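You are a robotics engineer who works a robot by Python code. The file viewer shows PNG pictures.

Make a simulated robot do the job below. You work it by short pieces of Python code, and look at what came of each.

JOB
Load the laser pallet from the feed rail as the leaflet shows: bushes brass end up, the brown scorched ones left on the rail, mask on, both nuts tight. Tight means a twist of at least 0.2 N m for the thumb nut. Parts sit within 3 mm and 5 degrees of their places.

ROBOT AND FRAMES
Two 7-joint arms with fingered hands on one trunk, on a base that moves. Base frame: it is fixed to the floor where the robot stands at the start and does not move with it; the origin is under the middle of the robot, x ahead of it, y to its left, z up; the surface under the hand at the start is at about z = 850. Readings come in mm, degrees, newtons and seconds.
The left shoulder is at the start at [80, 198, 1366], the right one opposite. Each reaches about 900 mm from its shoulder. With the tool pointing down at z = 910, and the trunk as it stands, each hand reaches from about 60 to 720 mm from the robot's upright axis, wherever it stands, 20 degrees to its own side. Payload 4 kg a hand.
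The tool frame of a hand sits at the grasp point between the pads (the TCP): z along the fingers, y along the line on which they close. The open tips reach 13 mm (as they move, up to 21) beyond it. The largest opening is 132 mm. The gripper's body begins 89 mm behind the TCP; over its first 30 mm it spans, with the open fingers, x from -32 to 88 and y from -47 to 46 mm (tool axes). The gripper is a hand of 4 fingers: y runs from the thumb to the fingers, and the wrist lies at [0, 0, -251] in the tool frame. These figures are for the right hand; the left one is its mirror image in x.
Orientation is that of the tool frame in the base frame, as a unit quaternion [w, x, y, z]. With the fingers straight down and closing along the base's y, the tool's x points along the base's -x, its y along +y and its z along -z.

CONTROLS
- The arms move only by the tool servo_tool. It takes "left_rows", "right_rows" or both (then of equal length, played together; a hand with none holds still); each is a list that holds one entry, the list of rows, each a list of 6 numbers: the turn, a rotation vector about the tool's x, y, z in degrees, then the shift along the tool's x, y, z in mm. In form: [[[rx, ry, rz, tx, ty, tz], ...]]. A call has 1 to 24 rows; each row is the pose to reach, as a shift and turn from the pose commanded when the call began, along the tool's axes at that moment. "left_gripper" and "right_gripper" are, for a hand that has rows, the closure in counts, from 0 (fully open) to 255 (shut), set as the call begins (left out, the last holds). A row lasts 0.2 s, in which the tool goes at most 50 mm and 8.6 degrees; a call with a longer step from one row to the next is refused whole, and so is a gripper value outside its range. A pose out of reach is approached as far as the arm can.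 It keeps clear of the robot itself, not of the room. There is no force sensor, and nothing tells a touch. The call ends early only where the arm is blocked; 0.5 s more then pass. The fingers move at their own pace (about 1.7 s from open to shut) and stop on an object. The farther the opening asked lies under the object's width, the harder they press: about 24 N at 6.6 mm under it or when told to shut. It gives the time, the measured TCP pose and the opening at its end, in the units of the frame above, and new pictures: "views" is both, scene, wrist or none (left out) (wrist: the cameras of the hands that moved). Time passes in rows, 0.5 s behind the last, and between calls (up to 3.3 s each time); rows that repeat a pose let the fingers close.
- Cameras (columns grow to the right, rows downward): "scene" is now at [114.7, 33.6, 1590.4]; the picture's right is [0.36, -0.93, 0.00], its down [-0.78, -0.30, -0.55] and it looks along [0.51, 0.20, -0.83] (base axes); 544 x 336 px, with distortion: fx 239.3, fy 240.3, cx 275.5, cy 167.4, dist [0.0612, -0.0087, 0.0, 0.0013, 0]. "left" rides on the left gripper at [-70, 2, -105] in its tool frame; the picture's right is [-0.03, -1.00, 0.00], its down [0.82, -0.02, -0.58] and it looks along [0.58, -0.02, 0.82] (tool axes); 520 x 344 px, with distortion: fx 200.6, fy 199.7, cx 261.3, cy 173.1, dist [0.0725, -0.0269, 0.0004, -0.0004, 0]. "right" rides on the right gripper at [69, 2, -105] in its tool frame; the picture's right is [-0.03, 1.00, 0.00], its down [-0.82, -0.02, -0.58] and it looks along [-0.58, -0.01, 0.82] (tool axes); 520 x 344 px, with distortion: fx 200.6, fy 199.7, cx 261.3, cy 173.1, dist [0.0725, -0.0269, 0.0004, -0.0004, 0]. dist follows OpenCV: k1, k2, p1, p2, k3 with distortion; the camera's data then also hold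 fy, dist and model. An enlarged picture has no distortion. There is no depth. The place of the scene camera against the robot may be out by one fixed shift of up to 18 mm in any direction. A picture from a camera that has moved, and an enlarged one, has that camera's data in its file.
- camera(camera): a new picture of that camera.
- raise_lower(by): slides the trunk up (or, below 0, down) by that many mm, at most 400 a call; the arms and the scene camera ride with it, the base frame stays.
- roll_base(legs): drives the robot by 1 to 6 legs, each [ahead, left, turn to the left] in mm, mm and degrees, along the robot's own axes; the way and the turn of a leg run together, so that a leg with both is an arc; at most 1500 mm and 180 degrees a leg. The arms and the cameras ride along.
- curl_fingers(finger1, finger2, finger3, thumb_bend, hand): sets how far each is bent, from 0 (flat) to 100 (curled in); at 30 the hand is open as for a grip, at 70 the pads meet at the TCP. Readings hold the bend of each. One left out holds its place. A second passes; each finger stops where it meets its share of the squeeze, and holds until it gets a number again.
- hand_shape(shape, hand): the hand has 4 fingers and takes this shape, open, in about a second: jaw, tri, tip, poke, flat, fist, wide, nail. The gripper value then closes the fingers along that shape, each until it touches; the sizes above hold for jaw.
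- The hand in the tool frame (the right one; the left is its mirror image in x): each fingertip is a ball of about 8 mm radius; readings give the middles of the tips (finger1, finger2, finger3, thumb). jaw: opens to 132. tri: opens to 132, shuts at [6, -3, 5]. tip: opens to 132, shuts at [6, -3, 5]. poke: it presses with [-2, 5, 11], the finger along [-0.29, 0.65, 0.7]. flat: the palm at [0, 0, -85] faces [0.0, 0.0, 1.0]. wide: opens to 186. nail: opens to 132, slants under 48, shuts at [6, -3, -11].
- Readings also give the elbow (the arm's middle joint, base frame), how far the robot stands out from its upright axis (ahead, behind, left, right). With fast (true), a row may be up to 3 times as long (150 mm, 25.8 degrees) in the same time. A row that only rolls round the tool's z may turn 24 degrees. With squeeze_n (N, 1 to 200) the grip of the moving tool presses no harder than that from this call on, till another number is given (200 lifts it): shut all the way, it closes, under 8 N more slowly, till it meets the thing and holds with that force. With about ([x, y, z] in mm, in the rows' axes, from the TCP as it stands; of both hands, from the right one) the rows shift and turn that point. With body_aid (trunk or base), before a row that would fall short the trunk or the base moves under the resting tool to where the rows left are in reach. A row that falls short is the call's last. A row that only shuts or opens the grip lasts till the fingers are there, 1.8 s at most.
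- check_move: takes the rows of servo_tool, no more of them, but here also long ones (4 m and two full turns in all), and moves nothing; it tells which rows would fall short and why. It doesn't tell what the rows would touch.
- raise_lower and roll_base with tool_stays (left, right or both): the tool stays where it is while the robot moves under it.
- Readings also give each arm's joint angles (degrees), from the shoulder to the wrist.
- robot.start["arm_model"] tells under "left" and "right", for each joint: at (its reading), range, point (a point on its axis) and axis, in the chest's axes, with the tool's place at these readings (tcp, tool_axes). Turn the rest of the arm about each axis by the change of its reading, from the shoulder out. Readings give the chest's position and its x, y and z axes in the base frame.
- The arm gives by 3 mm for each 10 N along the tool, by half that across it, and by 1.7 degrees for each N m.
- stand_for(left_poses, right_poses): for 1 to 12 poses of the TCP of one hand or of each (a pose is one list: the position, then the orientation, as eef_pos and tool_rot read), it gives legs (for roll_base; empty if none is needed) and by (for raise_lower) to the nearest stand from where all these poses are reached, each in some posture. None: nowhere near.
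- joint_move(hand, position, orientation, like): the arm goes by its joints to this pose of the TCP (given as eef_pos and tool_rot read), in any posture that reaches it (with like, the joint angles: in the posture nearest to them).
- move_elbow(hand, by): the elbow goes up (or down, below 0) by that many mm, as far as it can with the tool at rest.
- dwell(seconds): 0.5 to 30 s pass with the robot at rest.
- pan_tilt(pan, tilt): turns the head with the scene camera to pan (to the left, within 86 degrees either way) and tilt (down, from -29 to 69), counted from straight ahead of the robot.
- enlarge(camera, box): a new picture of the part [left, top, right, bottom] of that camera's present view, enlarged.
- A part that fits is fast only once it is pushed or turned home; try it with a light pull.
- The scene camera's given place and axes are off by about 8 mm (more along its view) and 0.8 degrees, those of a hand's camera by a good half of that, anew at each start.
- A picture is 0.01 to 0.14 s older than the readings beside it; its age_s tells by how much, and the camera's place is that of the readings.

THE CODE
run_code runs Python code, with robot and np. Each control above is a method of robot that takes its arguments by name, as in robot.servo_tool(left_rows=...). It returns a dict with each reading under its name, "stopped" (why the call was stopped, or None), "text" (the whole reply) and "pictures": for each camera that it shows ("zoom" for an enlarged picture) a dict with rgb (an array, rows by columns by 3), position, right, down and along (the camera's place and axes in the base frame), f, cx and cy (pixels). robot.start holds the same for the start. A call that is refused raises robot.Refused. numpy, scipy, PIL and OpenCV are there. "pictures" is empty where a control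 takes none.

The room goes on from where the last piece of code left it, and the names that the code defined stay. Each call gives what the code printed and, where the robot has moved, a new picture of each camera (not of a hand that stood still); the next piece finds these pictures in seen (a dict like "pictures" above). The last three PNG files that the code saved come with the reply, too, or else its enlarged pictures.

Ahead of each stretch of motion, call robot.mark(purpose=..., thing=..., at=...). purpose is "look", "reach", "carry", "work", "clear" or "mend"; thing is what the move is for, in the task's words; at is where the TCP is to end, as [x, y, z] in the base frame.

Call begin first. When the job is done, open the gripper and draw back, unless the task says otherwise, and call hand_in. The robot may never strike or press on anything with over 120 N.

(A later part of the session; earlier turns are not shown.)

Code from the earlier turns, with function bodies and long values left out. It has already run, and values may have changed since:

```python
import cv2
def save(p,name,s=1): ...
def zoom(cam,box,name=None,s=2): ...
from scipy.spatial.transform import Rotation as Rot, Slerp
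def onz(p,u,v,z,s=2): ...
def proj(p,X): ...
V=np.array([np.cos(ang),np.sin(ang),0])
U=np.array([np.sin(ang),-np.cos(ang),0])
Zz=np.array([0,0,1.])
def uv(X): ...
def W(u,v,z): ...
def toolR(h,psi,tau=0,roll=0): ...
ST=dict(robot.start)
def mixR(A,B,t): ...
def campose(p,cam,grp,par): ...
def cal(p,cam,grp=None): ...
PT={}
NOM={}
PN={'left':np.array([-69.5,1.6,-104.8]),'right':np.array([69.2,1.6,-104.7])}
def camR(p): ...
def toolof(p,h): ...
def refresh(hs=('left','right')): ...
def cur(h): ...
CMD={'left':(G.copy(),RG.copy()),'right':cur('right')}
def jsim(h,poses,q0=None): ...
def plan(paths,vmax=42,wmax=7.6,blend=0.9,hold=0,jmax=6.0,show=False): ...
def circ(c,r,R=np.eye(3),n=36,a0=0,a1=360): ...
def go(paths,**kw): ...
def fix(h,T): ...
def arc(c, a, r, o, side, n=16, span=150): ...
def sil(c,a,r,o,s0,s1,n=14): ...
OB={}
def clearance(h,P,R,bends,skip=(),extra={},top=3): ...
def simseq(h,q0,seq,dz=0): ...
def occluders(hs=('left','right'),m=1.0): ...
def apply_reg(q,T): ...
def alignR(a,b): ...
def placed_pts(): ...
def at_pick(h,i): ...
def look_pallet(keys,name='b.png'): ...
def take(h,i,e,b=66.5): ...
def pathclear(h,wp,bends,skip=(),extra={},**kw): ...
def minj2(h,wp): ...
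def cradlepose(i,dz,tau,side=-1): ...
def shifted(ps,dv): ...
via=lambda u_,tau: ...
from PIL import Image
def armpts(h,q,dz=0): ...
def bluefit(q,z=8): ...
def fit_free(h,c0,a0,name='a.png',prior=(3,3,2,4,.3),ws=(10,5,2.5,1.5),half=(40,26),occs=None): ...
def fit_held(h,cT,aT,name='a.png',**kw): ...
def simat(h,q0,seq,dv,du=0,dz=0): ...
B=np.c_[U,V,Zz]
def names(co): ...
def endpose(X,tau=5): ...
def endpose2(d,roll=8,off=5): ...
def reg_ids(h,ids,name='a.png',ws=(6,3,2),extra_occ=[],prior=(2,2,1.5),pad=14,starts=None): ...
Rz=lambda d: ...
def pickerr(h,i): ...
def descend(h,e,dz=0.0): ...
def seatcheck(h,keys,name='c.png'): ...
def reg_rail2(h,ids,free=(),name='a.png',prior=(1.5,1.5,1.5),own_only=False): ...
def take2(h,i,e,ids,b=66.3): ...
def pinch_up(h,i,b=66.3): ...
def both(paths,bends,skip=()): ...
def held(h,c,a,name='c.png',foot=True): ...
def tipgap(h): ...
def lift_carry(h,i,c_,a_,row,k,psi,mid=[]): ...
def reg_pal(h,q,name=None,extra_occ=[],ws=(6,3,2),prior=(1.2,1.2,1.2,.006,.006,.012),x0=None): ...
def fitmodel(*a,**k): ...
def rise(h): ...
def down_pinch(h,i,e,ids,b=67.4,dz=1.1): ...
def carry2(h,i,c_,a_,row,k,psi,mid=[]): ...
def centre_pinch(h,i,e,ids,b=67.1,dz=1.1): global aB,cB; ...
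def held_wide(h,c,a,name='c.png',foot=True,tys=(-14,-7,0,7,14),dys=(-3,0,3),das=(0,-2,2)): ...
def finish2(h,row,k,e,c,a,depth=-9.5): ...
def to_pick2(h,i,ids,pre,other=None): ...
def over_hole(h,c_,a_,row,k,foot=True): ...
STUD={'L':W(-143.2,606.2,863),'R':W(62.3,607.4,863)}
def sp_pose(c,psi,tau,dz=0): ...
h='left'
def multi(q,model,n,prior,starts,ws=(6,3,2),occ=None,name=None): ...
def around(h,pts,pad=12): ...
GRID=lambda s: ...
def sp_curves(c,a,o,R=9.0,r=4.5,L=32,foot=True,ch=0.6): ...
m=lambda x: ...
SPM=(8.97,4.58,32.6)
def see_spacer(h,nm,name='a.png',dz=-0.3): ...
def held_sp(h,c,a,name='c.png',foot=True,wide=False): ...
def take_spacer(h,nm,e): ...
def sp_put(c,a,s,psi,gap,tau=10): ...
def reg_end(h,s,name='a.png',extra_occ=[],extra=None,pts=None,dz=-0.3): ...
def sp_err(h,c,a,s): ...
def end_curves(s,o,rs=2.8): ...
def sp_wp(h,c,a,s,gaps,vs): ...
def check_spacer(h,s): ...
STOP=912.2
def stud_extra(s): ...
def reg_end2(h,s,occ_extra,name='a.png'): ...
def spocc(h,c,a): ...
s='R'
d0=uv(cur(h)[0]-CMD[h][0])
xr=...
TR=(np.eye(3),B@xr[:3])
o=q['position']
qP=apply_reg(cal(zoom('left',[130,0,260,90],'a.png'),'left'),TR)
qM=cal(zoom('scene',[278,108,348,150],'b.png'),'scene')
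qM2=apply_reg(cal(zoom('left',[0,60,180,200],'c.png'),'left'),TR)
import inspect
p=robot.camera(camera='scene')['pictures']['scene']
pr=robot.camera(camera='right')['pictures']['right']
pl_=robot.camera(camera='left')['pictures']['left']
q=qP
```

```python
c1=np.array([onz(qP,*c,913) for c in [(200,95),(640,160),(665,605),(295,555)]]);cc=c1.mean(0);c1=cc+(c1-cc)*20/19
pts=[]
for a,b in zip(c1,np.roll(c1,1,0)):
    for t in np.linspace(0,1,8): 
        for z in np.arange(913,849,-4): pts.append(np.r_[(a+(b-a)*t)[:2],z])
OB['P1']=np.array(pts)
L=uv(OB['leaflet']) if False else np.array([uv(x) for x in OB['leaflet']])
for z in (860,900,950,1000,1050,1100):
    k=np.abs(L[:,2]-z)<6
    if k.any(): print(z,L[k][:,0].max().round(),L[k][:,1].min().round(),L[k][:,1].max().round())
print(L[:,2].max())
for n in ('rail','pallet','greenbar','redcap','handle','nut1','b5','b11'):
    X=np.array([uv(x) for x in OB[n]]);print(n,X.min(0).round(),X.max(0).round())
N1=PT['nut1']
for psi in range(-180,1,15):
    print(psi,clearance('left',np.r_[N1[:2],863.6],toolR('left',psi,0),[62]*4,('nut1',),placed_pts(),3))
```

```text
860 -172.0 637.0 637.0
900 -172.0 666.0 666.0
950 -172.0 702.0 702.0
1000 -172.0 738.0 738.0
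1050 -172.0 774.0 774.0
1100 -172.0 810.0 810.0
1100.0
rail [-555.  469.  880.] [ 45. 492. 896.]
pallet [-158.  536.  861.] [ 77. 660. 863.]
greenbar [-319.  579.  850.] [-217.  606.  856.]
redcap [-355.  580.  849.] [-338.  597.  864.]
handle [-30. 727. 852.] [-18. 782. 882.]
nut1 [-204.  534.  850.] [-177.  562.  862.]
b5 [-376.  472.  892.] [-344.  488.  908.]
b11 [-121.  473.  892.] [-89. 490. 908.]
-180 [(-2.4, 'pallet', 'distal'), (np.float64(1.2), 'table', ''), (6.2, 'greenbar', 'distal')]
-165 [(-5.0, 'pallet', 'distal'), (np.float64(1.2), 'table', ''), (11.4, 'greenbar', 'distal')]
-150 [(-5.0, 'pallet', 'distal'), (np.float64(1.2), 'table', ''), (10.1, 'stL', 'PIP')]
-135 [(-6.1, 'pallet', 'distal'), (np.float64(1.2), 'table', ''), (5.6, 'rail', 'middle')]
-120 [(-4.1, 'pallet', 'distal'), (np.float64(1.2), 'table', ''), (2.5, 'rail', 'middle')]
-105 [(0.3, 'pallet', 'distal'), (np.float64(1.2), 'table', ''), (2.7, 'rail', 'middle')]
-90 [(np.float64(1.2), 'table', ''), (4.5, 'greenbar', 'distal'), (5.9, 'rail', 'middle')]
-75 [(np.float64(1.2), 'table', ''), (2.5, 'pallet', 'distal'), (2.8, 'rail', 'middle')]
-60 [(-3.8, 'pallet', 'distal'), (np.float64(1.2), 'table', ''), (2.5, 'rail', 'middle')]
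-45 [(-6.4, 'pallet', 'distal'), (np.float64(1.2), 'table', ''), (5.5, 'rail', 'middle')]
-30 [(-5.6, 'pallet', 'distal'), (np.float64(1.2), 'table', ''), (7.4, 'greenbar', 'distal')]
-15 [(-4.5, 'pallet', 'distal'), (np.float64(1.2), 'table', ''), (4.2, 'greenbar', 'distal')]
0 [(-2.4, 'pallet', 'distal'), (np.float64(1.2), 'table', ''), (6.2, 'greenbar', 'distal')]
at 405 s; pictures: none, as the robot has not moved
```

```python
for psi in range(90,-271,-15):
    print(psi,clearance('left',np.r_[STUD['L'][:2],912.5],toolR('left',psi,0),[65]*4,('nut1','stL','spL','handle'),{},2),'|',clearance('right',np.r_[STUD['R'][:2],912.5],toolR('right',psi,0),[68]*4,('nut1','stR','spR','handle'),{},2))
```

```text
90 [(22.7, 'strips', 'distal'), (26.7, 'leaflet', 'DIP')] | [(11.1, 'P1', 'distal'), (22.6, 'strips', 'distal')]
75 [(22.6, 'strips', 'distal'), (28.0, 'leaflet', 'DIP')] | [(5.3, 'P1', 'DIP'), (22.7, 'strips', 'distal')]
60 [(22.7, 'strips', 'distal'), (32.3, 'leaflet', 'distal')] | [(0.9, 'P1', 'DIP'), (22.7, 'strips', 'distal')]
45 [(22.7, 'strips', 'distal'), (35.2, 'leaflet', 'distal')] | [(3.6, 'P1', 'DIP'), (22.7, 'strips', 'distal')]
30 [(22.6, 'strips', 'distal'), (36.4, 'pallet', 'distal')] | [(10.6, 'P1', 'DIP'), (20.0, 'P2', 'DIP')]
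15 [(22.7, 'strips', 'distal'), (35.1, 'leaflet', 'distal')] | [(6.3, 'P1', 'DIP'), (17.7, 'P2', 'DIP')]
0 [(22.6, 'strips', 'distal'), (32.6, 'leaflet', 'distal')] | [(1.2, 'P1', 'DIP'), (20.4, 'P2', 'DIP')]
-15 [(22.7, 'strips', 'distal'), (30.8, 'leaflet', 'DIP')] | [(2.7, 'P1', 'DIP'), (22.6, 'strips', 'distal')]
-30 [(22.6, 'strips', 'distal'), (27.0, 'leaflet', 'DIP')] | [(8.9, 'P1', 'distal'), (20.7, 'P2', 'DIP')]
-45 [(22.7, 'strips', 'distal'), (27.4, 'leaflet', 'DIP')] | [(13.4, 'P1', 'distal'), (17.7, 'P2', 'DIP')]
-60 [(22.7, 'strips', 'distal'), (31.8, 'leaflet', 'DIP')] | [(17.1, 'P1', 'distal'), (19.7, 'P2', 'DIP')]
-75 [(22.7, 'strips', 'distal'), (29.6, 'leaflet', 'DIP')] | [(14.9, 'P1', 'distal'), (22.7, 'strips', 'distal')]
-90 [(22.7, 'strips', 'distal'), (26.7, 'leaflet', 'DIP')] | [(11.1, 'P1', 'distal'), (22.6, 'strips', 'distal')]
-105 [(22.6, 'strips', 'distal'), (28.0, 'leaflet', 'DIP')] | [(5.3, 'P1', 'DIP'), (22.7, 'strips', 'distal')]
-120 [(22.7, 'strips', 'distal'), (32.3, 'leaflet', 'distal')] | [(0.9, 'P1', 'DIP'), (22.7, 'strips', 'distal')]
-135 [(22.7, 'strips', 'distal'), (35.2, 'leaflet', 'distal')] | [(3.6, 'P1', 'DIP'), (22.7, 'strips', 'distal')]
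-150 [(22.6, 'strips', 'distal'), (36.4, 'pallet', 'distal')] | [(10.6, 'P1', 'DIP'), (20.0, 'P2', 'DIP')]
-165 [(22.7, 'strips', 'distal'), (35.1, 'leaflet', 'distal')] | [(6.3, 'P1', 'DIP'), (17.7, 'P2', 'DIP')]
-180 [(22.6, 'strips', 'distal'), (32.6, 'leaflet', 'distal')] | [(1.2, 'P1', 'DIP'), (20.4, 'P2', 'DIP')]
-195 [(22.7, 'strips', 'distal'), (30.8, 'leaflet', 'DIP')] | [(2.7, 'P1', 'DIP'), (22.6, 'strips', 'distal')]
-210 [(22.6, 'strips', 'distal'), (27.0, 'leaflet', 'DIP')] | [(8.9, 'P1', 'distal'), (20.7, 'P2', 'DIP')]
-225 [(22.7, 'strips', 'distal'), (27.4, 'leaflet', 'DIP')] | [(13.4, 'P1', 'distal'), (17.7, 'P2', 'DIP')]
-240 [(22.7, 'strips', 'distal'), (31.8, 'leaflet', 'DIP')] | [(17.1, 'P1', 'distal'), (19.7, 'P2', 'DIP')]
-255 [(22.7, 'strips', 'distal'), (29.6, 'leaflet', 'DIP')] | [(14.9, 'P1', 'distal'), (22.7, 'strips', 'distal')]
-270 [(22.7, 'strips', 'distal'), (26.7, 'leaflet', 'DIP')] | [(11.1, 'P1', 'distal'), (22.6, 'strips', 'distal')]
at 405 s; pictures: none, as the robot has not moved
```

```python
MC=(PT['mL']+PT['mR'])/2;print(uv(MC))
ax=uv(PT['mR'])-uv(PT['mL']);myaw=np.degrees(np.arctan2(ax[1],ax[0]));print(myaw)
RM=toolR('right',180+myaw,15);PM=np.r_[MC[:2],872.]
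RN=toolR('left',-88,0)
c0,R0=CMD['left']
wl=rise('left')+[(W(10,595,975),R0),(W(-150,552,975),RN),(np.r_[N1[:2],945],RN),(np.r_[N1[:2],900],RN,18)]
c0r,R0r=CMD['right']
wr=[(c0r+W(-6,3,0),R0r,2),(W(150,640,1030),mixR(R0r,RM,.55)),(W(0,725,990),RM),(PM+[0,0,42]+W(0,-6,0),RM,25)]
both({'left':wl,'right':wr},{'left':[63]*4,'right':[60]*4},skip=('stR','spR'))
pl=plan({'left':wl,'right':wr})
qL=jsim('left',pl['left'])[0][-1];qR_=jsim('right',pl['right'])[0][-1]
RS=toolR('right',180.33,15);SC=(STUD['L']+STUD['R'])/2
simseq('right',qR_,[('grasp',[(PM,RM)]),('lift',[(PM+[0,0,80],RM)]),('over',[(np.r_[SC[:2],945],RS)]),('down',[(np.r_[SC[:2],917],RS)])]);
simseq('left',qL,[('grasp',[(np.r_[N1[:2],863.6],RN)]),('lift',[(np.r_[N1[:2],950],RN)]),('away',[(W(-260,550,960),toolR('left',0,0))]),('over',[(np.r_[STUD['L'][:2],930],toolR('left',10,0))]),('turn',[(np.r_[STUD['L'][:2],920],toolR('left',p_,0)) for p_ in (-60,-130,-200,-270,-310)])]);
```

```text
[-23.9 754.1 851.6]
-1.3291044634310147
left rows 21 ik err 0.2 qend [ -12  -17   76   36   39 -116   52] min [ -39  -18   27   14   22 -127   52] max [ -12   42   85   36   45 -103   67]
right rows 21 ik err 0.2 qend [-15  33  32  23  21 -88 -48] min [ -15   -2   32   23   21 -132  -48] max [ 27  33  80  33  49 -88 -23]
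left minj2 -18.0 ((9.7, 'M4', 'distal'), 1)
right minj2 -2.0 ((21.0, 'handle', 'distal'), 20)
arm distance [250 247 244 239 218 195 186 180 178 180 182 186 192 200 209 211 210 206 201 197 196]
   right grasp [-15  44  16  18  17 -76 -51] minj2 33.0 maxj3 32.0 minj6 -88.0 err 0.0
   right lift [-15  35  35  21  23 -92 -46] minj2 35.0 maxj3 35.0 minj6 -92.0 err 0.1
   right over [ -21  -10   69   44   29 -107  -35] minj2 -10.0 maxj3 69.0 minj6 -107.0 err 0.2
   right down [ -21  -10   65   44   26 -102  -37] minj2 -10.0 maxj3 68.0 minj6 -107.0 err 0.2
   left grasp [ -12  -14   69   35   35 -109   49] minj2 -17.0 maxj3 76.0 minj6 -115.0 err 0.1
   left lift [ -12  -18   84   34   44 -124   57] minj2 -18.0 maxj3 84.0 minj6 -124.0 err 0.1
   left away [  -2  -22   95   23   41 -119  132] minj2 -22.0 maxj3 95.0 minj6 -124.0 err 0.0
   left over [ -16    4   74   12   36 -110  151] minj2 -22.0 maxj3 95.0 minj6 -119.0 err 0.2
   left turn [ -16   12   36   55   48 -131 -157] minj2 4.0 maxj3 74.0 minj6 -131.0 err 0.0
at 405 s; pictures: none, as the robot has not moved
```

```python
robot.mark(purpose='reach',thing='mask (right hand) and thumb nut (left hand)',at=[float(x) for x in PM])
r=go({'left':wl,'right':wr},grip={'left':205,'right':190})
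for h in('left','right'): print(ST[h+'_shape'],ST[h+'_bend'],ST[h+'_fingertips'])
```

```text
Traceback (most recent call last):
  File "code45", line 6, in go
    kw.setdefault('contact',True);return _go(paths,**kw)
                                         ~~~^^^^^^^^^^^^
  File "code41", line 42, in go
    refresh();go.err={}
    ~~~~~~~^^
  File "code37", line 11, in refresh
    for h in hs: TP[h]=toolof(robot.camera(camera=h)['pictures'][h],h)
                       ~~~~~~^^^^^^^^^^^^^^^^^^^^^^^^^^^^^^^^^^^^^^^^^
  File "code37", line 8, in toolof
    R=camR(p)@RN[h].T;return np.array(p['position'])-R@PN[h],R
              ~~^^^
IndexError: only integers, slices (`:`), ellipsis (`...`), numpy.newaxis (`None`) and integer or boolean arrays are valid indices
at 410 s; pictures: scene, right, left
```

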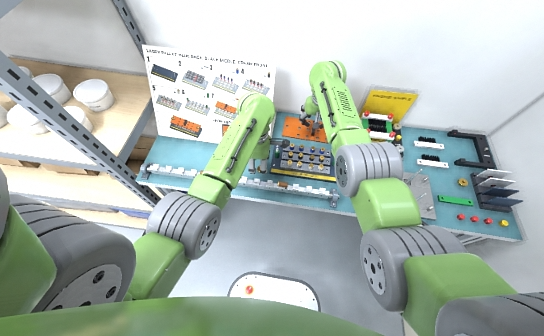

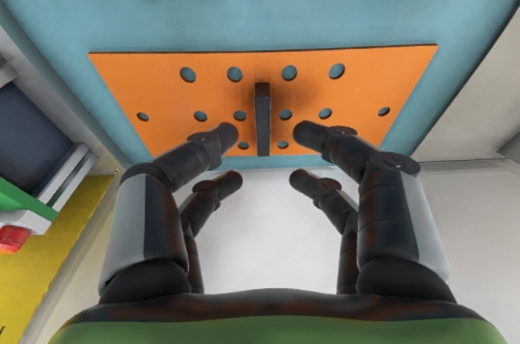

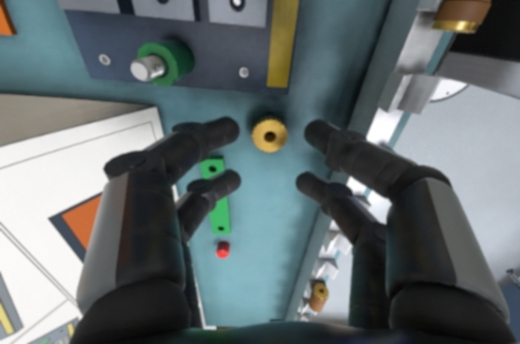

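```python
import types,dis
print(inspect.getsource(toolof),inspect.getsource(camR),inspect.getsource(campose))
print(PN)
mine={'RM','PM','MC','RS','SC','L','c1','cc','pts','N1','ax','wl','wr','pl','qL','qR_','R0','c0','p','pr','pl_','q','f','n','RN','myaw','c0r','R0r','X','k','z','a','b','t','c','psi','r','h','time','e'}
def gl(code):
    s={i.argval for i in dis.get_instructions(code) if i.opname=='LOAD_GLOBAL'}
    for c_ in code.co_consts:
        if isinstance(c_,types.CodeType): s|=gl(c_)
    return s
USED={}
for k_,v_ in list(globals().items()):
    if isinstance(v_,types.FunctionType) and v_.__code__.co_filename.startswith('code'):
        for g_ in gl(v_.__code__): USED.setdefault(g_,[]).append(k_)
print({k_:v_ for k_,v_ in USED.items() if k_ in mine})
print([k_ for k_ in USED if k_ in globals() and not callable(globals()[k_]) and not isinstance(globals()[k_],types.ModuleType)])
```

```text
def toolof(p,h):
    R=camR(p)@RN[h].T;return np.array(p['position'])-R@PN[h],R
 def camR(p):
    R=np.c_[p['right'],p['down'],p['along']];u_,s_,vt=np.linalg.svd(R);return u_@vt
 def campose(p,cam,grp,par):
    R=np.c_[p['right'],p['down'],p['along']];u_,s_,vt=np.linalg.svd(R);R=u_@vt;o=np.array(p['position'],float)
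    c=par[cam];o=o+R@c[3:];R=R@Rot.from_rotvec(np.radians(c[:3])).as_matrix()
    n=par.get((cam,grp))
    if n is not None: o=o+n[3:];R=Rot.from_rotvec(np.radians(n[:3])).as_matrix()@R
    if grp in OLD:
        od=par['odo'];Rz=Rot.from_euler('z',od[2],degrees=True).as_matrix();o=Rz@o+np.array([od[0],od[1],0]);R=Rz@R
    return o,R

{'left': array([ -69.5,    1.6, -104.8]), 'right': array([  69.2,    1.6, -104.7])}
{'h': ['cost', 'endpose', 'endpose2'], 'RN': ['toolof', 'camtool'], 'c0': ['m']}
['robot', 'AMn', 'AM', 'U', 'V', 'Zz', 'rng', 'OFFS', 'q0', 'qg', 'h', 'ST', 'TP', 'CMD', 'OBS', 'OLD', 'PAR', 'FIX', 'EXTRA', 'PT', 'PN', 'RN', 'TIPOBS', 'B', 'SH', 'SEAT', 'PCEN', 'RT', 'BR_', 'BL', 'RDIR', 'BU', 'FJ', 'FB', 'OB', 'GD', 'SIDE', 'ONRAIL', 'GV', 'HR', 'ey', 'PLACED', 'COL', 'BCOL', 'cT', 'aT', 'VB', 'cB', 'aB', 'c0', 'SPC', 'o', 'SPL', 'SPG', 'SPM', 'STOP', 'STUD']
at 410 s; pictures: none, as the robot has not moved
```

```python
import linecache,re
Rnut=RN.copy()
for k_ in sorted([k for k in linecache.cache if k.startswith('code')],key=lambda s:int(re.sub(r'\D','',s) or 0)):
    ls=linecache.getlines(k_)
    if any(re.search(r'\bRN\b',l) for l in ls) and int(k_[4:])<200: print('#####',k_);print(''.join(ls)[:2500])
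```

```text
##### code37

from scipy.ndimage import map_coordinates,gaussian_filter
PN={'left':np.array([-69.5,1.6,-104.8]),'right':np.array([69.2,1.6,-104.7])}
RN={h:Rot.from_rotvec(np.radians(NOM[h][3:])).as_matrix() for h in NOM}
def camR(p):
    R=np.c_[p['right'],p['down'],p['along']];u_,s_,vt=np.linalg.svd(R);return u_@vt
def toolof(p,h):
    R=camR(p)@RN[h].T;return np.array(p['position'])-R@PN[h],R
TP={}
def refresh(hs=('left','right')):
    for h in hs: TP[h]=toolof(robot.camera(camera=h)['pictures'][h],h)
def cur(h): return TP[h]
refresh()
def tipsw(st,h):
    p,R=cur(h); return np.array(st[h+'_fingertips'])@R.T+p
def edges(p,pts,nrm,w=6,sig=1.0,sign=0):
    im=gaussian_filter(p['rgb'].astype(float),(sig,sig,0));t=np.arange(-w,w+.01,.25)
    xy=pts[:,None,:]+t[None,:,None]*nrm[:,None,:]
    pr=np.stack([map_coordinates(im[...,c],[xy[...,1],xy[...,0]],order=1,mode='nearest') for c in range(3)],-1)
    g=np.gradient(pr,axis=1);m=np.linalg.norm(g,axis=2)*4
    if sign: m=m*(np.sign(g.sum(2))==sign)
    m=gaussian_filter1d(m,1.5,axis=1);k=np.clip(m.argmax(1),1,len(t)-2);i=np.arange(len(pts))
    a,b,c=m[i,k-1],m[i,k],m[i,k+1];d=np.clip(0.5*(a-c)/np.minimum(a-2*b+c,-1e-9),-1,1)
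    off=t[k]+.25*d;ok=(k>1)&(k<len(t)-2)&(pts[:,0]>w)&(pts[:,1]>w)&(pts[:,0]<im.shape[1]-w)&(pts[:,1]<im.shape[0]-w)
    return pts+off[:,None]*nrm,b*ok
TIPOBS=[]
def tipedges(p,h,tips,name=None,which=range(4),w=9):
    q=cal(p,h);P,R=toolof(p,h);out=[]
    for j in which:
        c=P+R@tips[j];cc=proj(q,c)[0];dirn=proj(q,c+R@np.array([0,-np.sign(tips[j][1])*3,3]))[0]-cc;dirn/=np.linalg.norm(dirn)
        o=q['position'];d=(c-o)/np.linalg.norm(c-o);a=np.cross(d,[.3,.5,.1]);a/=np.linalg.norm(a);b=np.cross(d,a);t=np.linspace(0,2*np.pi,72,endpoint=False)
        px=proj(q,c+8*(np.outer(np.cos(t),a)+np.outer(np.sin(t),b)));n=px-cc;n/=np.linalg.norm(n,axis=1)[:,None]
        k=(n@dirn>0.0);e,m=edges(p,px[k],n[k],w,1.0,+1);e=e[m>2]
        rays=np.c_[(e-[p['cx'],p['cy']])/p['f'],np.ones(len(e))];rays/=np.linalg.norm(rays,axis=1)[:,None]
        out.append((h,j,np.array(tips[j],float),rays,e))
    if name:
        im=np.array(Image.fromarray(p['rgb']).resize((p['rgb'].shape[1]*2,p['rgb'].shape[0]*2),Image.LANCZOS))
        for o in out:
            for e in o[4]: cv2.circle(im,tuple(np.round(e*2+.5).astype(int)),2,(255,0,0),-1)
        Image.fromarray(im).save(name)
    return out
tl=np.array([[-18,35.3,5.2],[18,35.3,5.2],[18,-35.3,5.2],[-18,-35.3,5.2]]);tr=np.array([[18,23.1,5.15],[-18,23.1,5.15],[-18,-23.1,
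at 410 s; pictures: none, as the robot has not moved
```

```python
RN={h_:Rot.from_rotvec(np.radians(NOM[h_][3:])).as_matrix() for h_ in NOM}
refresh();CMD['left']=(wl[-1][0].copy(),wl[-1][1].copy());CMD['right']=(wr[-1][0].copy(),wr[-1][1].copy())
for h_ in('left','right'):
    print(h_,uv(cur(h_)[0]-CMD[h_][0]),np.degrees(Rot.from_matrix(cur(h_)[1]@CMD[h_][1].T).as_rotvec()).round(2),ST[h_+'_shape'],ST[h_+'_bend'],ST[h_+'_fingertips'],ST[h_+'_finger_gap'],ST[h_+'_joint angles'])
print(ST['stopped'])
qMr=cal(zoom('right',[75,20,450,200],'a.png'),'right')
qHd=cal(zoom('right',[195,70,330,165],'b.png'),'right')
qN1=cal(zoom('left',[232,110,307,160],'c.png'),'left')
```

```text
left [ 0.6 -0.9 -1. ] [-0.2 -0.3  0.1] wide [59.0, 59.0, 59.0, 59.0] [[-18.1, 26.4, 5.4], [18.4, 26.5, 4.3], [17.5, -25.7, 5.2], [-19.5, -25.6, 5.2]] 37.5 [-12.0, -17.7, 78.8, 32.3, 37.7, -113.8, 51.5]
right [-2.8 -0.3  1.1] [-0.1  0.1 -0. ] tip [60.0, 60.0, 60.0, 60.0] [[18.4, 24.8, 4.9], [-18.4, 25.4, 4.8], [-17.1, -24.4, 4.6], [18.3, -24.3, 6.2]] 32.3 [-14.6, 33.7, 33.0, 21.2, 21.2, -87.3, -47.8]
None
at 410 s; pictures: a.png, b.png, c.png
```

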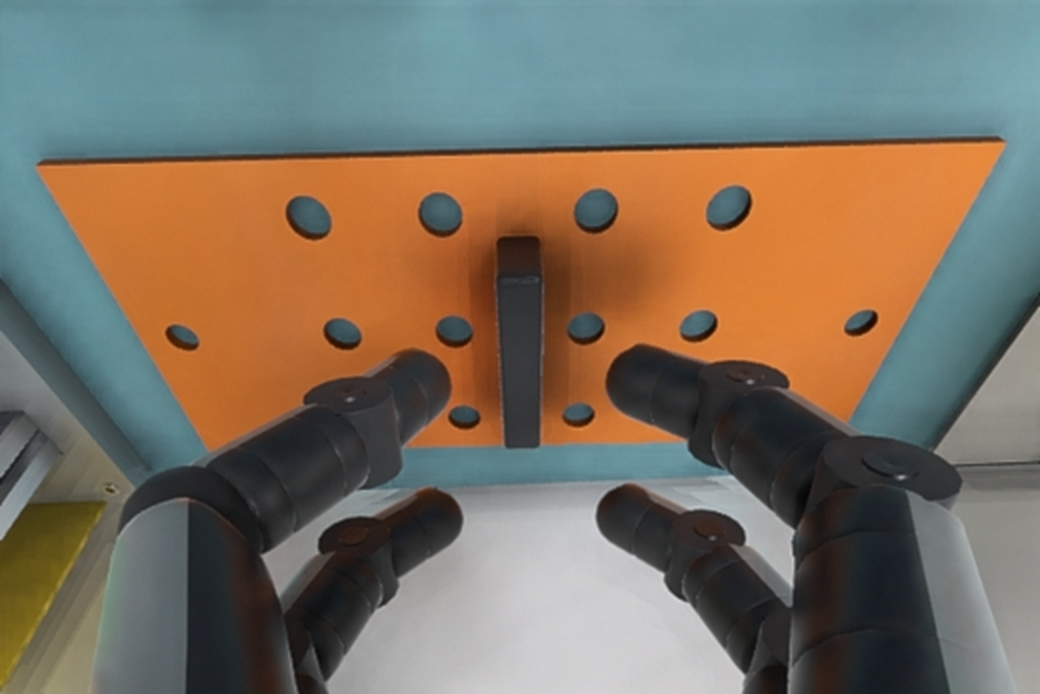

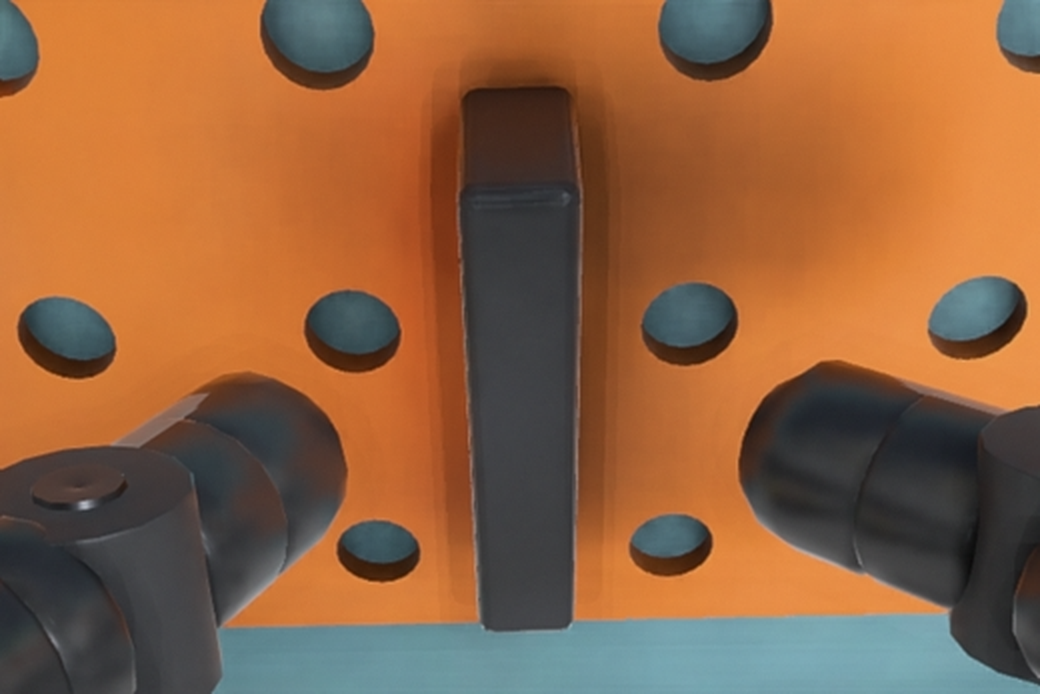

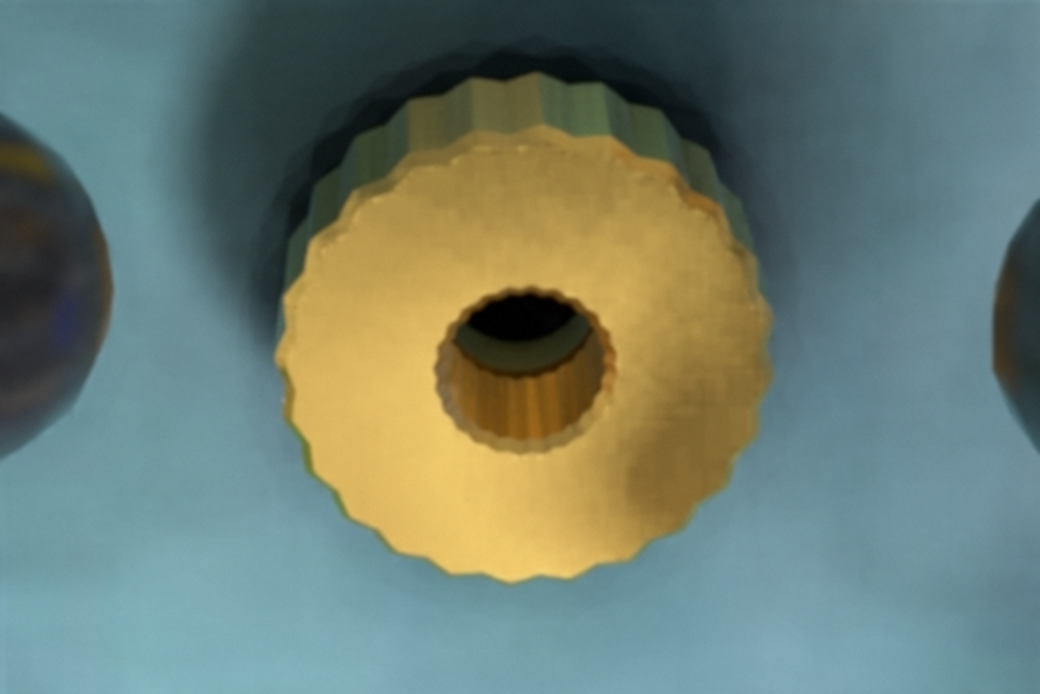

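```python
Bm=np.c_[U,V,Zz]
MS=dict(a=102.9,ra=4.5,w1=54.0,w2=19.9,wv=35.0,rw=5.4,hl=116.,hw=48.6)
def mask_curves(c,R,s=MS,edges_=True):
    C=[circ(c+R@[sg*s['a'],0,0],s['ra'],R,24) for sg in(-1,1)]
    for x_ in(-s['w1'],-s['w2'],s['w2'],s['w1']):
        for y_ in(-s['wv'],0,s['wv']): C.append(circ(c+R@[x_,y_,0],s['rw'],R,20))
    if edges_:
        t=np.linspace(-.95,.95,20)
        for sg in(-1,1): C.append(c+np.c_[np.full(20,sg*s['hl']),t*s['hw'],0*t]@R.T)
        t=np.r_[np.linspace(-.97,-.15,16)]
        for sg in(-1,1):
            for e_ in(-1,1): C.append(c+np.c_[t*e_*s['hl'],np.full(16,sg*s['hw']),0*t]@R.T)
    return C
Rm0=Rot.from_euler('z',myaw,degrees=True).as_matrix()@Bm;cm0=np.r_[MC[:2],852.3]
def mpose(x,c0_,R0_): return c0_+Bm@x[:3],Rot.from_rotvec(Bm@np.radians(x[3:6])).as_matrix()@R0_
keys=list(MS)
def mm(x):
    s={k:MS[k]+x[6+i] for i,k in enumerate(keys)};return mask_curves(*mpose(x,cm0,Rm0),s)
occ_=occluders(['right'])+[(cm0+Rm0@[0,-24,z_],cm0+Rm0@[0,24,z_],7) for z_ in(5,15,22)]
x=multi(qMr,mm,14,[4,4,3,1,1,1,.15,.4,.5,.5,.5,.4,1.5,1.5],[np.array([a_,b_,0]) for a_ in(-3,-1.5,0) for b_ in(-1.5,0,1.5)],ws=(8,4,2),occ=occ_,name='a.png')
print({k:round(MS[k]+x[6+i],2) for i,k in enumerate(keys)})
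xM=x
cM,RMk=mpose(x,cm0,Rm0)
for c_ in[(467,92),(568,90)]: print('handle foot',RMk.T@(onz(qHd,*c_,cM[2])-cM))
for z_ in(22,25,28,30):
    print(z_,[np.round(RMk.T@(onz(qHd,*c_,cM[2]+z_)-cM),1) for c_ in[(460,193),(580,190),(480,628),(573,627)]])
```

```text
fit [-1.28 -0.17  0.7   0.07  0.04 -0.13  0.    0.03 -0.04  0.09 -0.01  0.18 -0.04  0.45] (0.08, 326) [577, 575, 575, 574, 574]
{'a': np.float64(102.9), 'ra': np.float64(4.53), 'w1': np.float64(53.96), 'w2': np.float64(19.99), 'wv': np.float64(34.99), 'rw': np.float64(5.58), 'hl': np.float64(115.96), 'hw': np.float64(49.05)}
handle foot [  5.  -28.6   0. ]
handle foot [ -5.5 -28.6   0. ]
22 [array([  5.4, -29.9,  22. ]), array([ -5.8, -29.9,  22. ]), array([ 5.6, 28.1, 22. ]), array([-5.9, 28.2, 22. ])]
25 [array([  5.3, -31.6,  25. ]), array([ -5.7, -31.6,  25. ]), array([ 5.5, 25. , 25. ]), array([-5.8, 25.2, 25. ])]
28 [array([  5.2, -33.3,  28. ]), array([ -5.5, -33.3,  28. ]), array([ 5.3, 22. , 28. ]), array([-5.6, 22.1, 28. ])]
30 [array([  5.1, -34.4,  30. ]), array([ -5.4, -34.4,  30. ]), array([ 5.3, 19.9, 30. ]), array([-5.5, 20.1, 30. ])]
at 410 s; pictures: a.png
```

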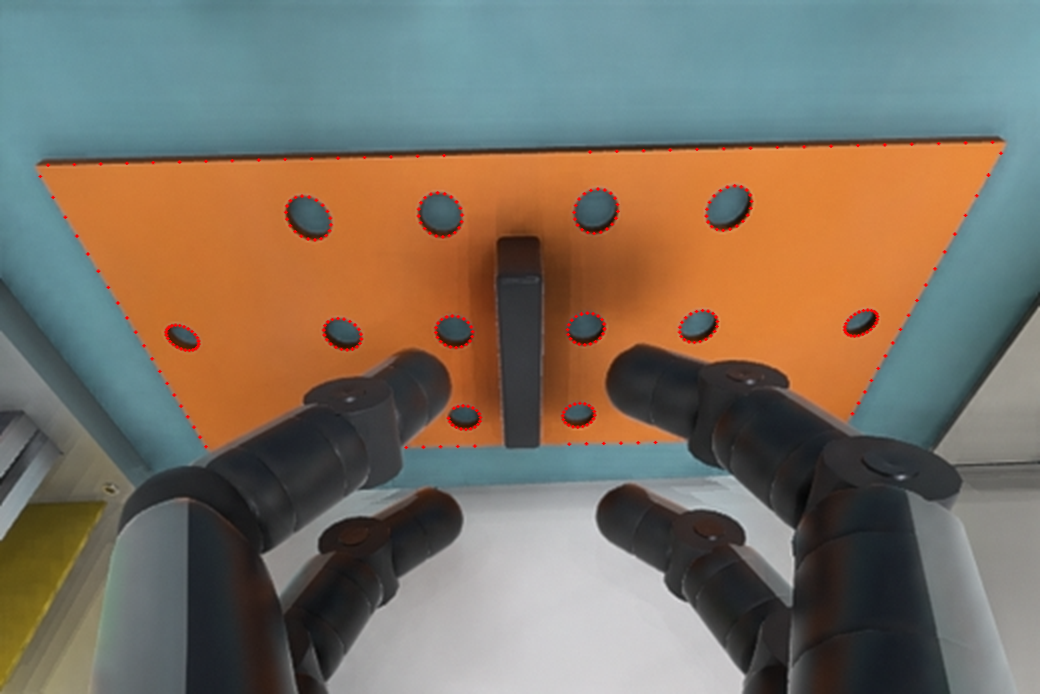

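```python
MS=dict(a=102.9,ra=4.5,w1=54.0,w2=20.0,wv=35.0,rw=5.55,hl=116.,hw=49.0)
fix('right',(Rot.from_rotvec(Bm@np.radians(xM[3:6])).as_matrix(),cM-Rot.from_rotvec(Bm@np.radians(xM[3:6])).as_matrix()@cm0))
refresh(['left'])
qLp=cal(zoom('left',[85,20,310,170]),'left');oL=qLp['position'];d0=uv(cur('left')[0]-CMD['left'][0])
def lend(x): return [circ(PT[k+'L']+Bm@x[:3],2.75,n=24) for k in('scF','scB')]+[C+Bm@x[:3] for C in [circ(STUD['L']+[0,0,STOP-863],2.93,n=16)]]
x=multi(qLp,lend,3,[3,3,2],[d0+g for g in GRID(1.2)],ws=(6,3,2),occ=occluders(['left']),name='a.png');xL=x
# nut in the same camera frame
qN1c=apply_reg(qN1,(np.eye(3),Bm@xL));oN=qN1c['position']
def nutm(x):
    c=np.r_[N1[:2],849.3]+Bm@[x[0],x[1],0];r_=13.2+x[2];H=12+x[3]
    return [circ(c+[0,0,H],r_,n=96),arc(c,Zz,r_,oN,1,n=30,span=100),circ(c+[0,0,H],4.8+x[4],n=48)]
x=multi(qN1c,nutm,5,[3,3,2,3,1],[np.array([a_,b_,c_,d_]) for a_ in(-1,0,1) for b_ in(-1,0,1) for c_ in(0,) for d_ in(0,-2)],ws=(14,8,5),name='b.png');xN=x
print(uv(N1)[:2]+x[:2],13.2+x[2],12+x[3])
```

```text
true - cmd [-1.57 -0.08  0.45] [-0.22 -0.1   0.1 ]
fit [ 0.98 -1.44 -0.22] (0.41, 62) [69, 68, 68, 68, 67]
fit [-1.84 -0.65  0.54 -3.79  0.03] (0.66, 93) [94, 94, 94, 94, 94]
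[-192.2  547.2] 13.744311819801554 8.208758914966422
at 410 s; pictures: a.png, b.png
```

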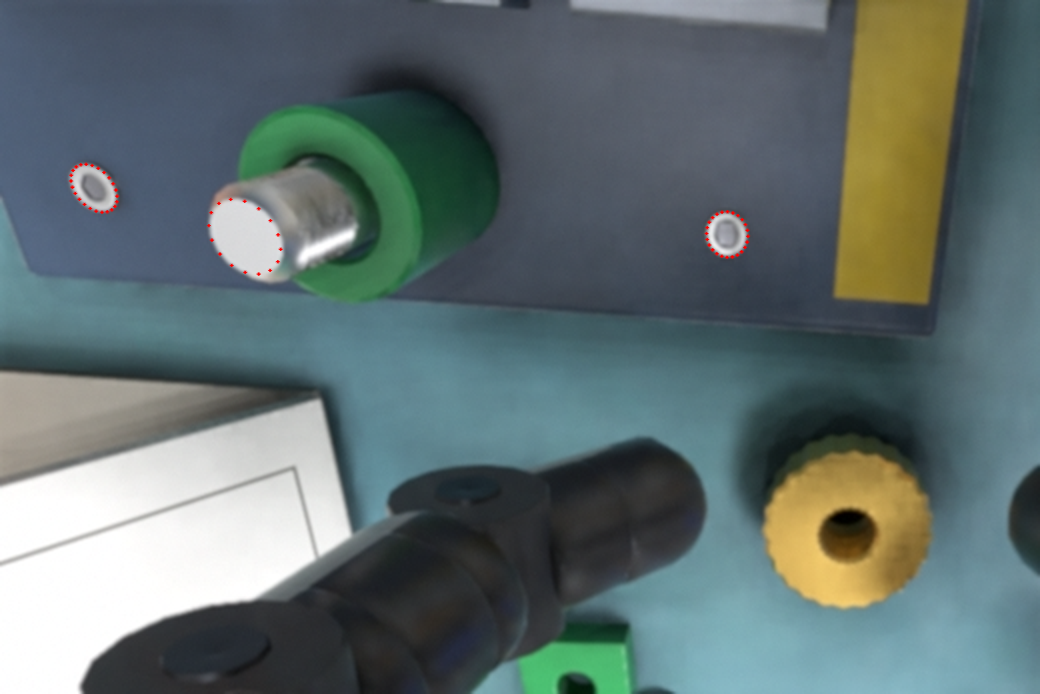

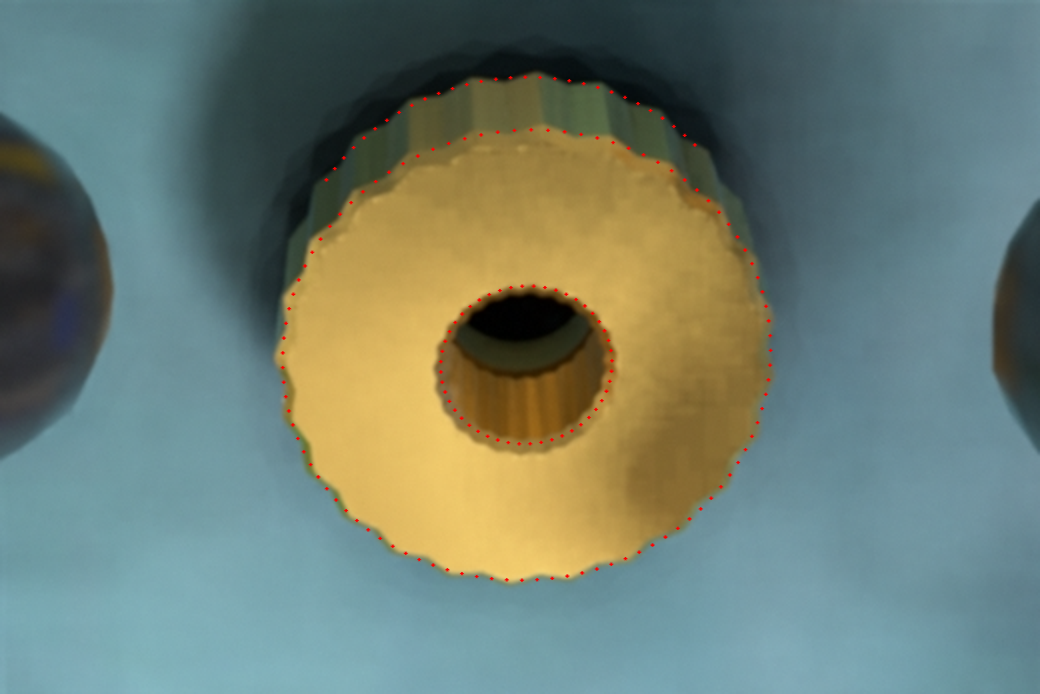

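```python
p_=cal(robot.camera(camera='scene')['pictures']['scene'],'scene')
px1=proj(p_,N1)[0];px2=proj(p_,W(483,609,861))[0];print(px1,px2)
qS1=cal(zoom('scene',[px1[0]-30,px1[1]-19,px1[0]+30,px1[1]+19],'a.png'),'scene')
qS2=cal(zoom('scene',[px2[0]-45,px2[1]-28,px2[0]+45,px2[1]+28],'b.png'),'scene')
qS3=cal(zoom('scene',[px2[0]-20,px2[1]-12,px2[0]+20,px2[1]+12],'c.png'),'scene')
```

```text
[261.  168.2] [463.8 181.9]
at 410 s; pictures: a.png, b.png, c.png
```

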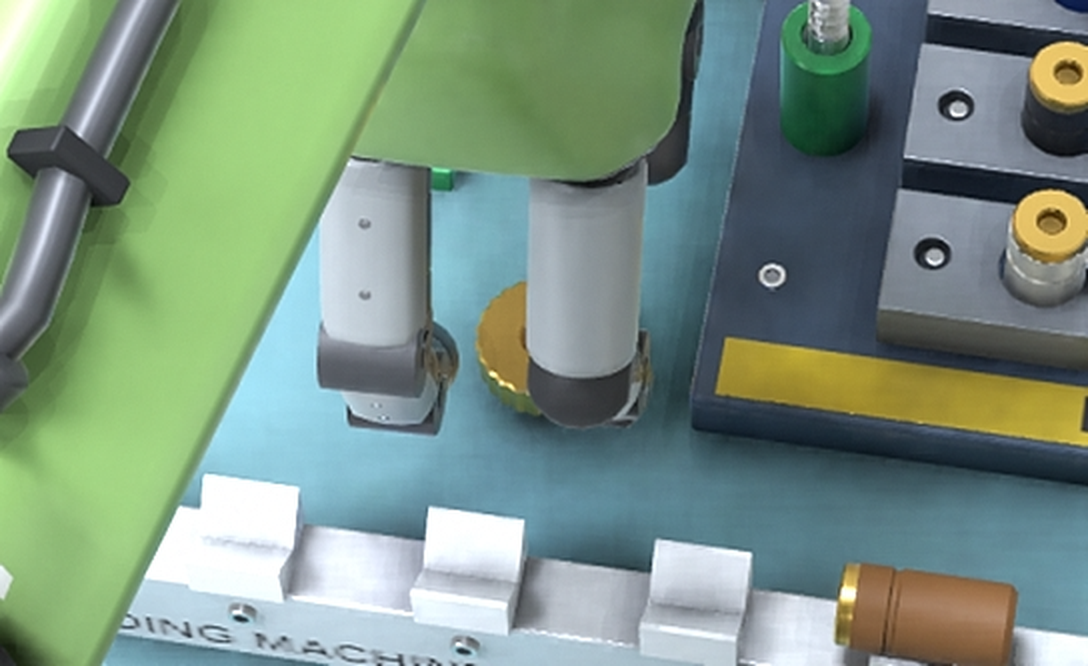

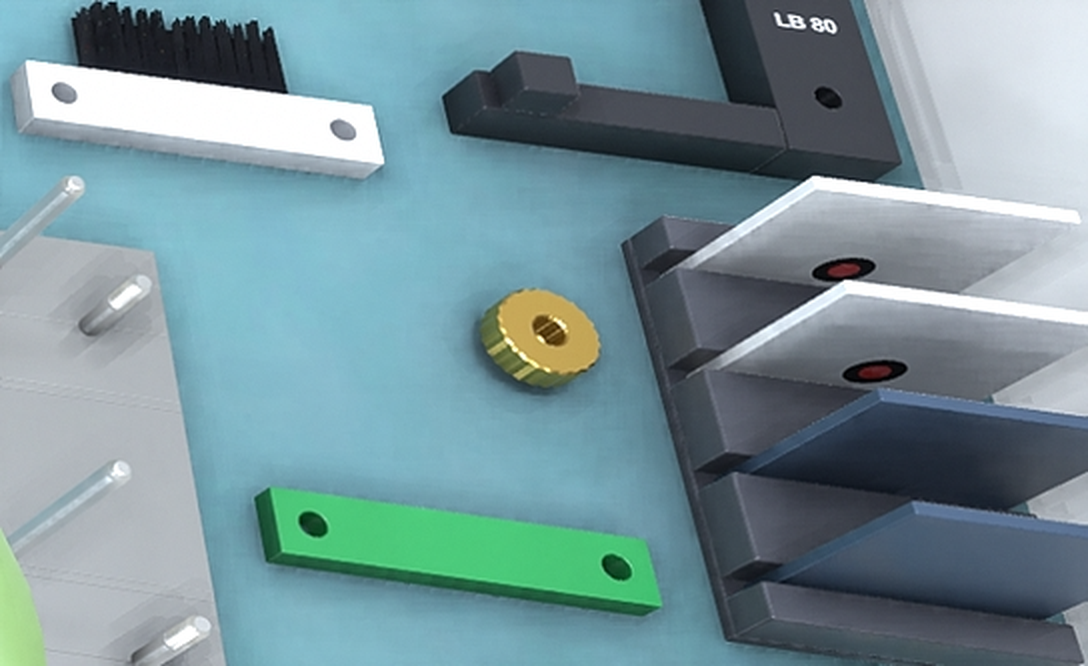

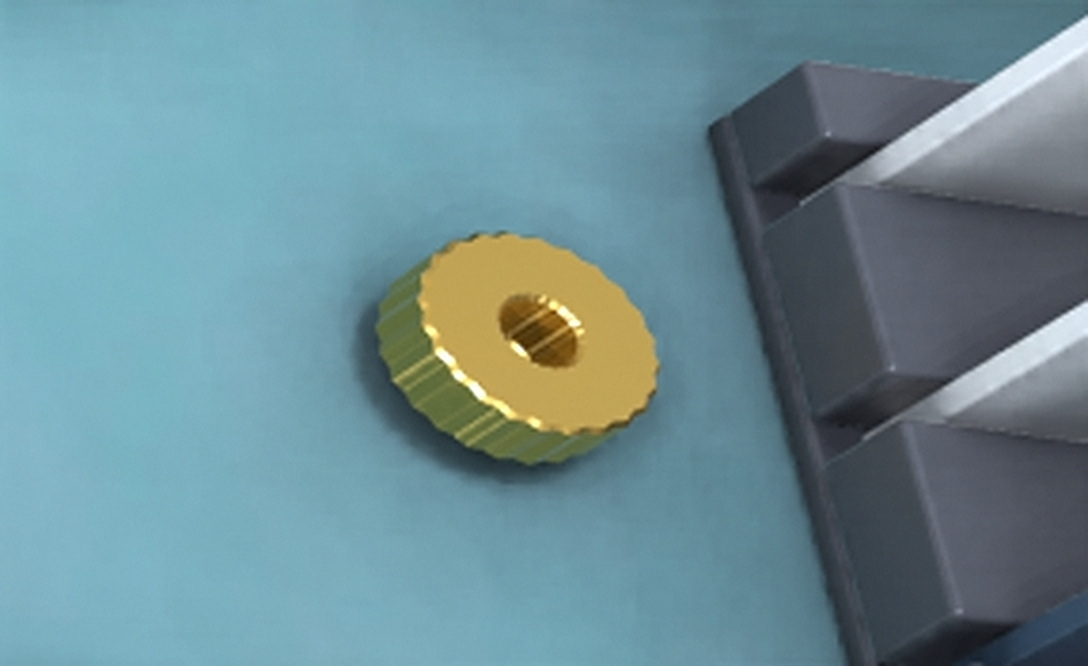

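```python
def nut_curves(c,r_,H,o,ax_=Zz,hole_=True):
    R_=alignR(Zz,ax_)
    return [circ(c,r_,R_,n=96),arc(c-H*ax_,ax_,r_,o,1,n=30,span=100)]+([circ(c,4.9,R_,n=48)] if hole_ else [])
# ray from the left camera through the nut's top centre, and the scene picture's left rim
cN=np.r_[N1[:2],849.3]+Bm@[xN[0],xN[1],12+xN[3]];dN=(cN-oN)/np.linalg.norm(cN-oN);D0=np.linalg.norm(cN-oN)
ims=[]
for ztop in(857.5,860,862.5,865):
    s_=(ztop-oN[2])/dN[2];c=oN+dN*s_;r_=13.74*s_/D0;H=8.2*s_/D0
    im=np.array(Image.fromarray(qS1['rgb']).resize((qS1['rgb'].shape[1]*4,qS1['rgb'].shape[0]*4),Image.LANCZOS))
    for p_ in proj(qS1,np.vstack(nut_curves(c,r_,H,qS1['position'])))*4+1.5: cv2.circle(im,tuple(np.round(p_*16).astype(int)),18,(255,0,0),-1,cv2.LINE_AA,4)
    ims.append(im[520:880,900:1260]);print(ztop,uv(c),r_,H)
Image.fromarray(np.vstack([np.hstack(ims[:2]),np.hstack(ims[2:])])).save('a.png')
o2=qS3['position']
x=multi(qS3,lambda x:nut_curves(W(483,609,862.3)+Bm@[x[0],x[1],0],13.3+x[2],8+x[3],o2),4,[4,4,2,2],[np.array([a_,b_]) for a_ in(-3,-1.5,0,1.5) for b_ in(-3,-1.5,0,1.5)],ws=(10,6,4),name='b.png');print(x)
```

```text
857.5 [-192.2  547.2  857.5] 13.74082866704277 8.200494546561186
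860 [-191.1  547.4  860. ] 13.50430763505735 8.059339345521854
862.5 [-189.9  547.6  862.5] 13.267786603071933 7.918184144482519
865 [-188.8  547.8  865. ] 13.031265571086509 7.777028943443185
fit [-2.43 -1.1   0.08 -0.14] (0.48, 131) [143, 142, 141, 141, 140]
[-2.4 -1.1  0.1 -0.1]
at 410 s; pictures: a.png, b.png
```

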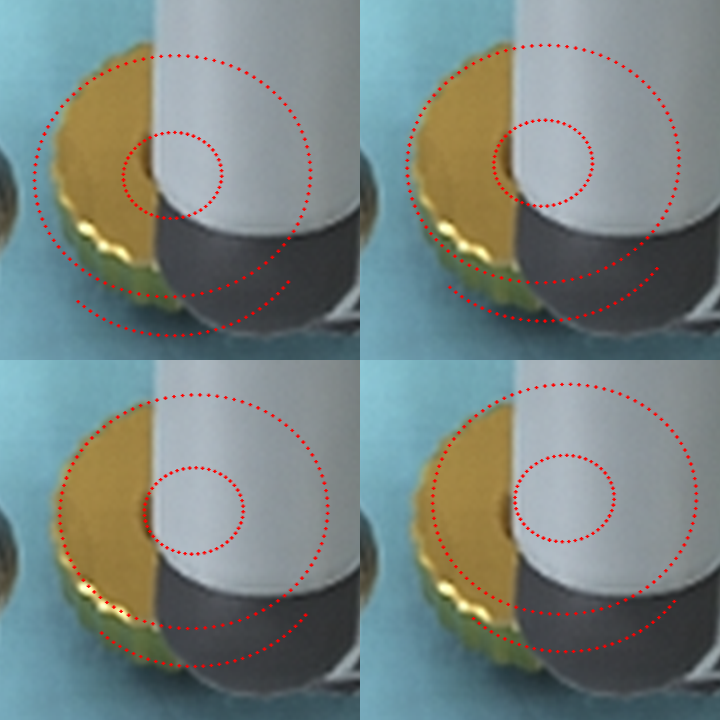

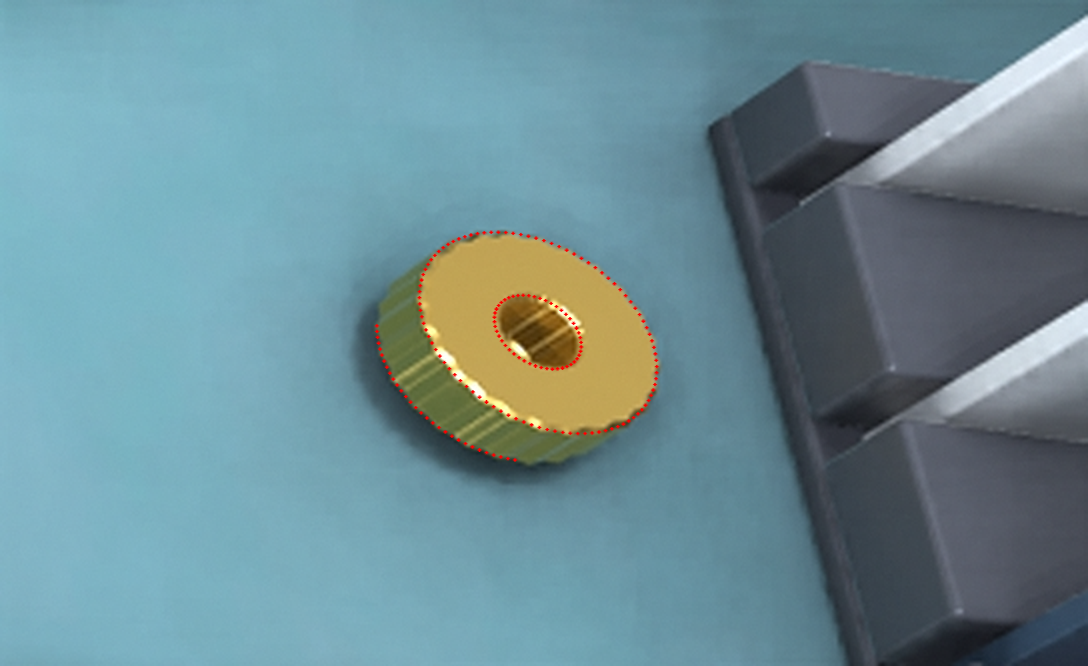

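```python
PT['nut1']=W(-190.3,547.5,861.7);PT['nut2']=W(480.3,607.6,861.7);NR=13.35
offL=d0-xL;offR=np.array([-1.57,-.08,.45]);print(offL)
RMg=toolR('right',180+myaw-.1,8);PMg=np.r_[MC[:2],864.4]-RMg@[0,0,5]-Bm@offR
PNg=np.r_[PT['nut1'][:2],863.6]-Bm@offL
wl=[(PNg+[0,0,12],Rnut,10),(PNg,Rnut,5)]
wr=[(PMg+[0,0,20],RMg,12),(PMg,RMg,7)]
print(clearance('left',PNg+Bm@offL,Rnut,[63]*4,('nut1',),{},4))
both({'left':wl,'right':wr},{'left':[63]*4,'right':[60]*4},skip=('nut1',))
r=go({'left':wl,'right':wr},grip={'left':223})
for h_ in('left','right'): print(ST[h_+'_shape'],ST[h_+'_bend'],ST[h_+'_fingertips'])
qN1=cal(zoom('left',[190,110,340,210],'a.png'),'left')
```

```text
[-0.4  0.5 -0.7]
[(np.float64(1.2), 'table', ''), (5.5, 'greenbar', 'distal'), (5.8, 'rail', 'middle'), (7.1, 'pallet', 'distal')]
left rows 13 ik err 0.2 qend [ -12  -15   73   32   35 -108   49] min [ -12  -17   73   32   35 -114   49] max [ -12  -15   79   32   38 -108   52]
right rows 13 ik err 6.5 qend [-13  73 -16  11  17 -69 -55] min [-14  33 -16  11  17 -87 -55] max [-13  73  33  22  21 -69 -48]
left minj2 -17.0 ((np.float64(1.9), 'table', ''), 11)
right minj2 35.0 ((np.float64(4.0), 'table', ''), 12)
arm distance [195 199 202 204 206 207 207 207 208 207 208 210 209]
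right rows 13 ik err 6.5 qend [-13  73 -16  11  17 -69 -55] min [-14  33 -16  11  17 -87 -55] max [-13  73  33  22  21 -69 -48]
Traceback (most recent call last):
  File "code243", line 9, in <module>
    r=go({'left':wl,'right':wr},grip={'left':223})
  File "code45", line 6, in go
    kw.setdefault('contact',True);return _go(paths,**kw)
                                         ~~~^^^^^^^^^^^^
  File "code41", line 33, in go
    assert not plan.bad,'model says out of reach'
           ^^^^^^^^^^^^
AssertionError: model says out of reach
at 410 s; pictures: none, as the robot has not moved
```

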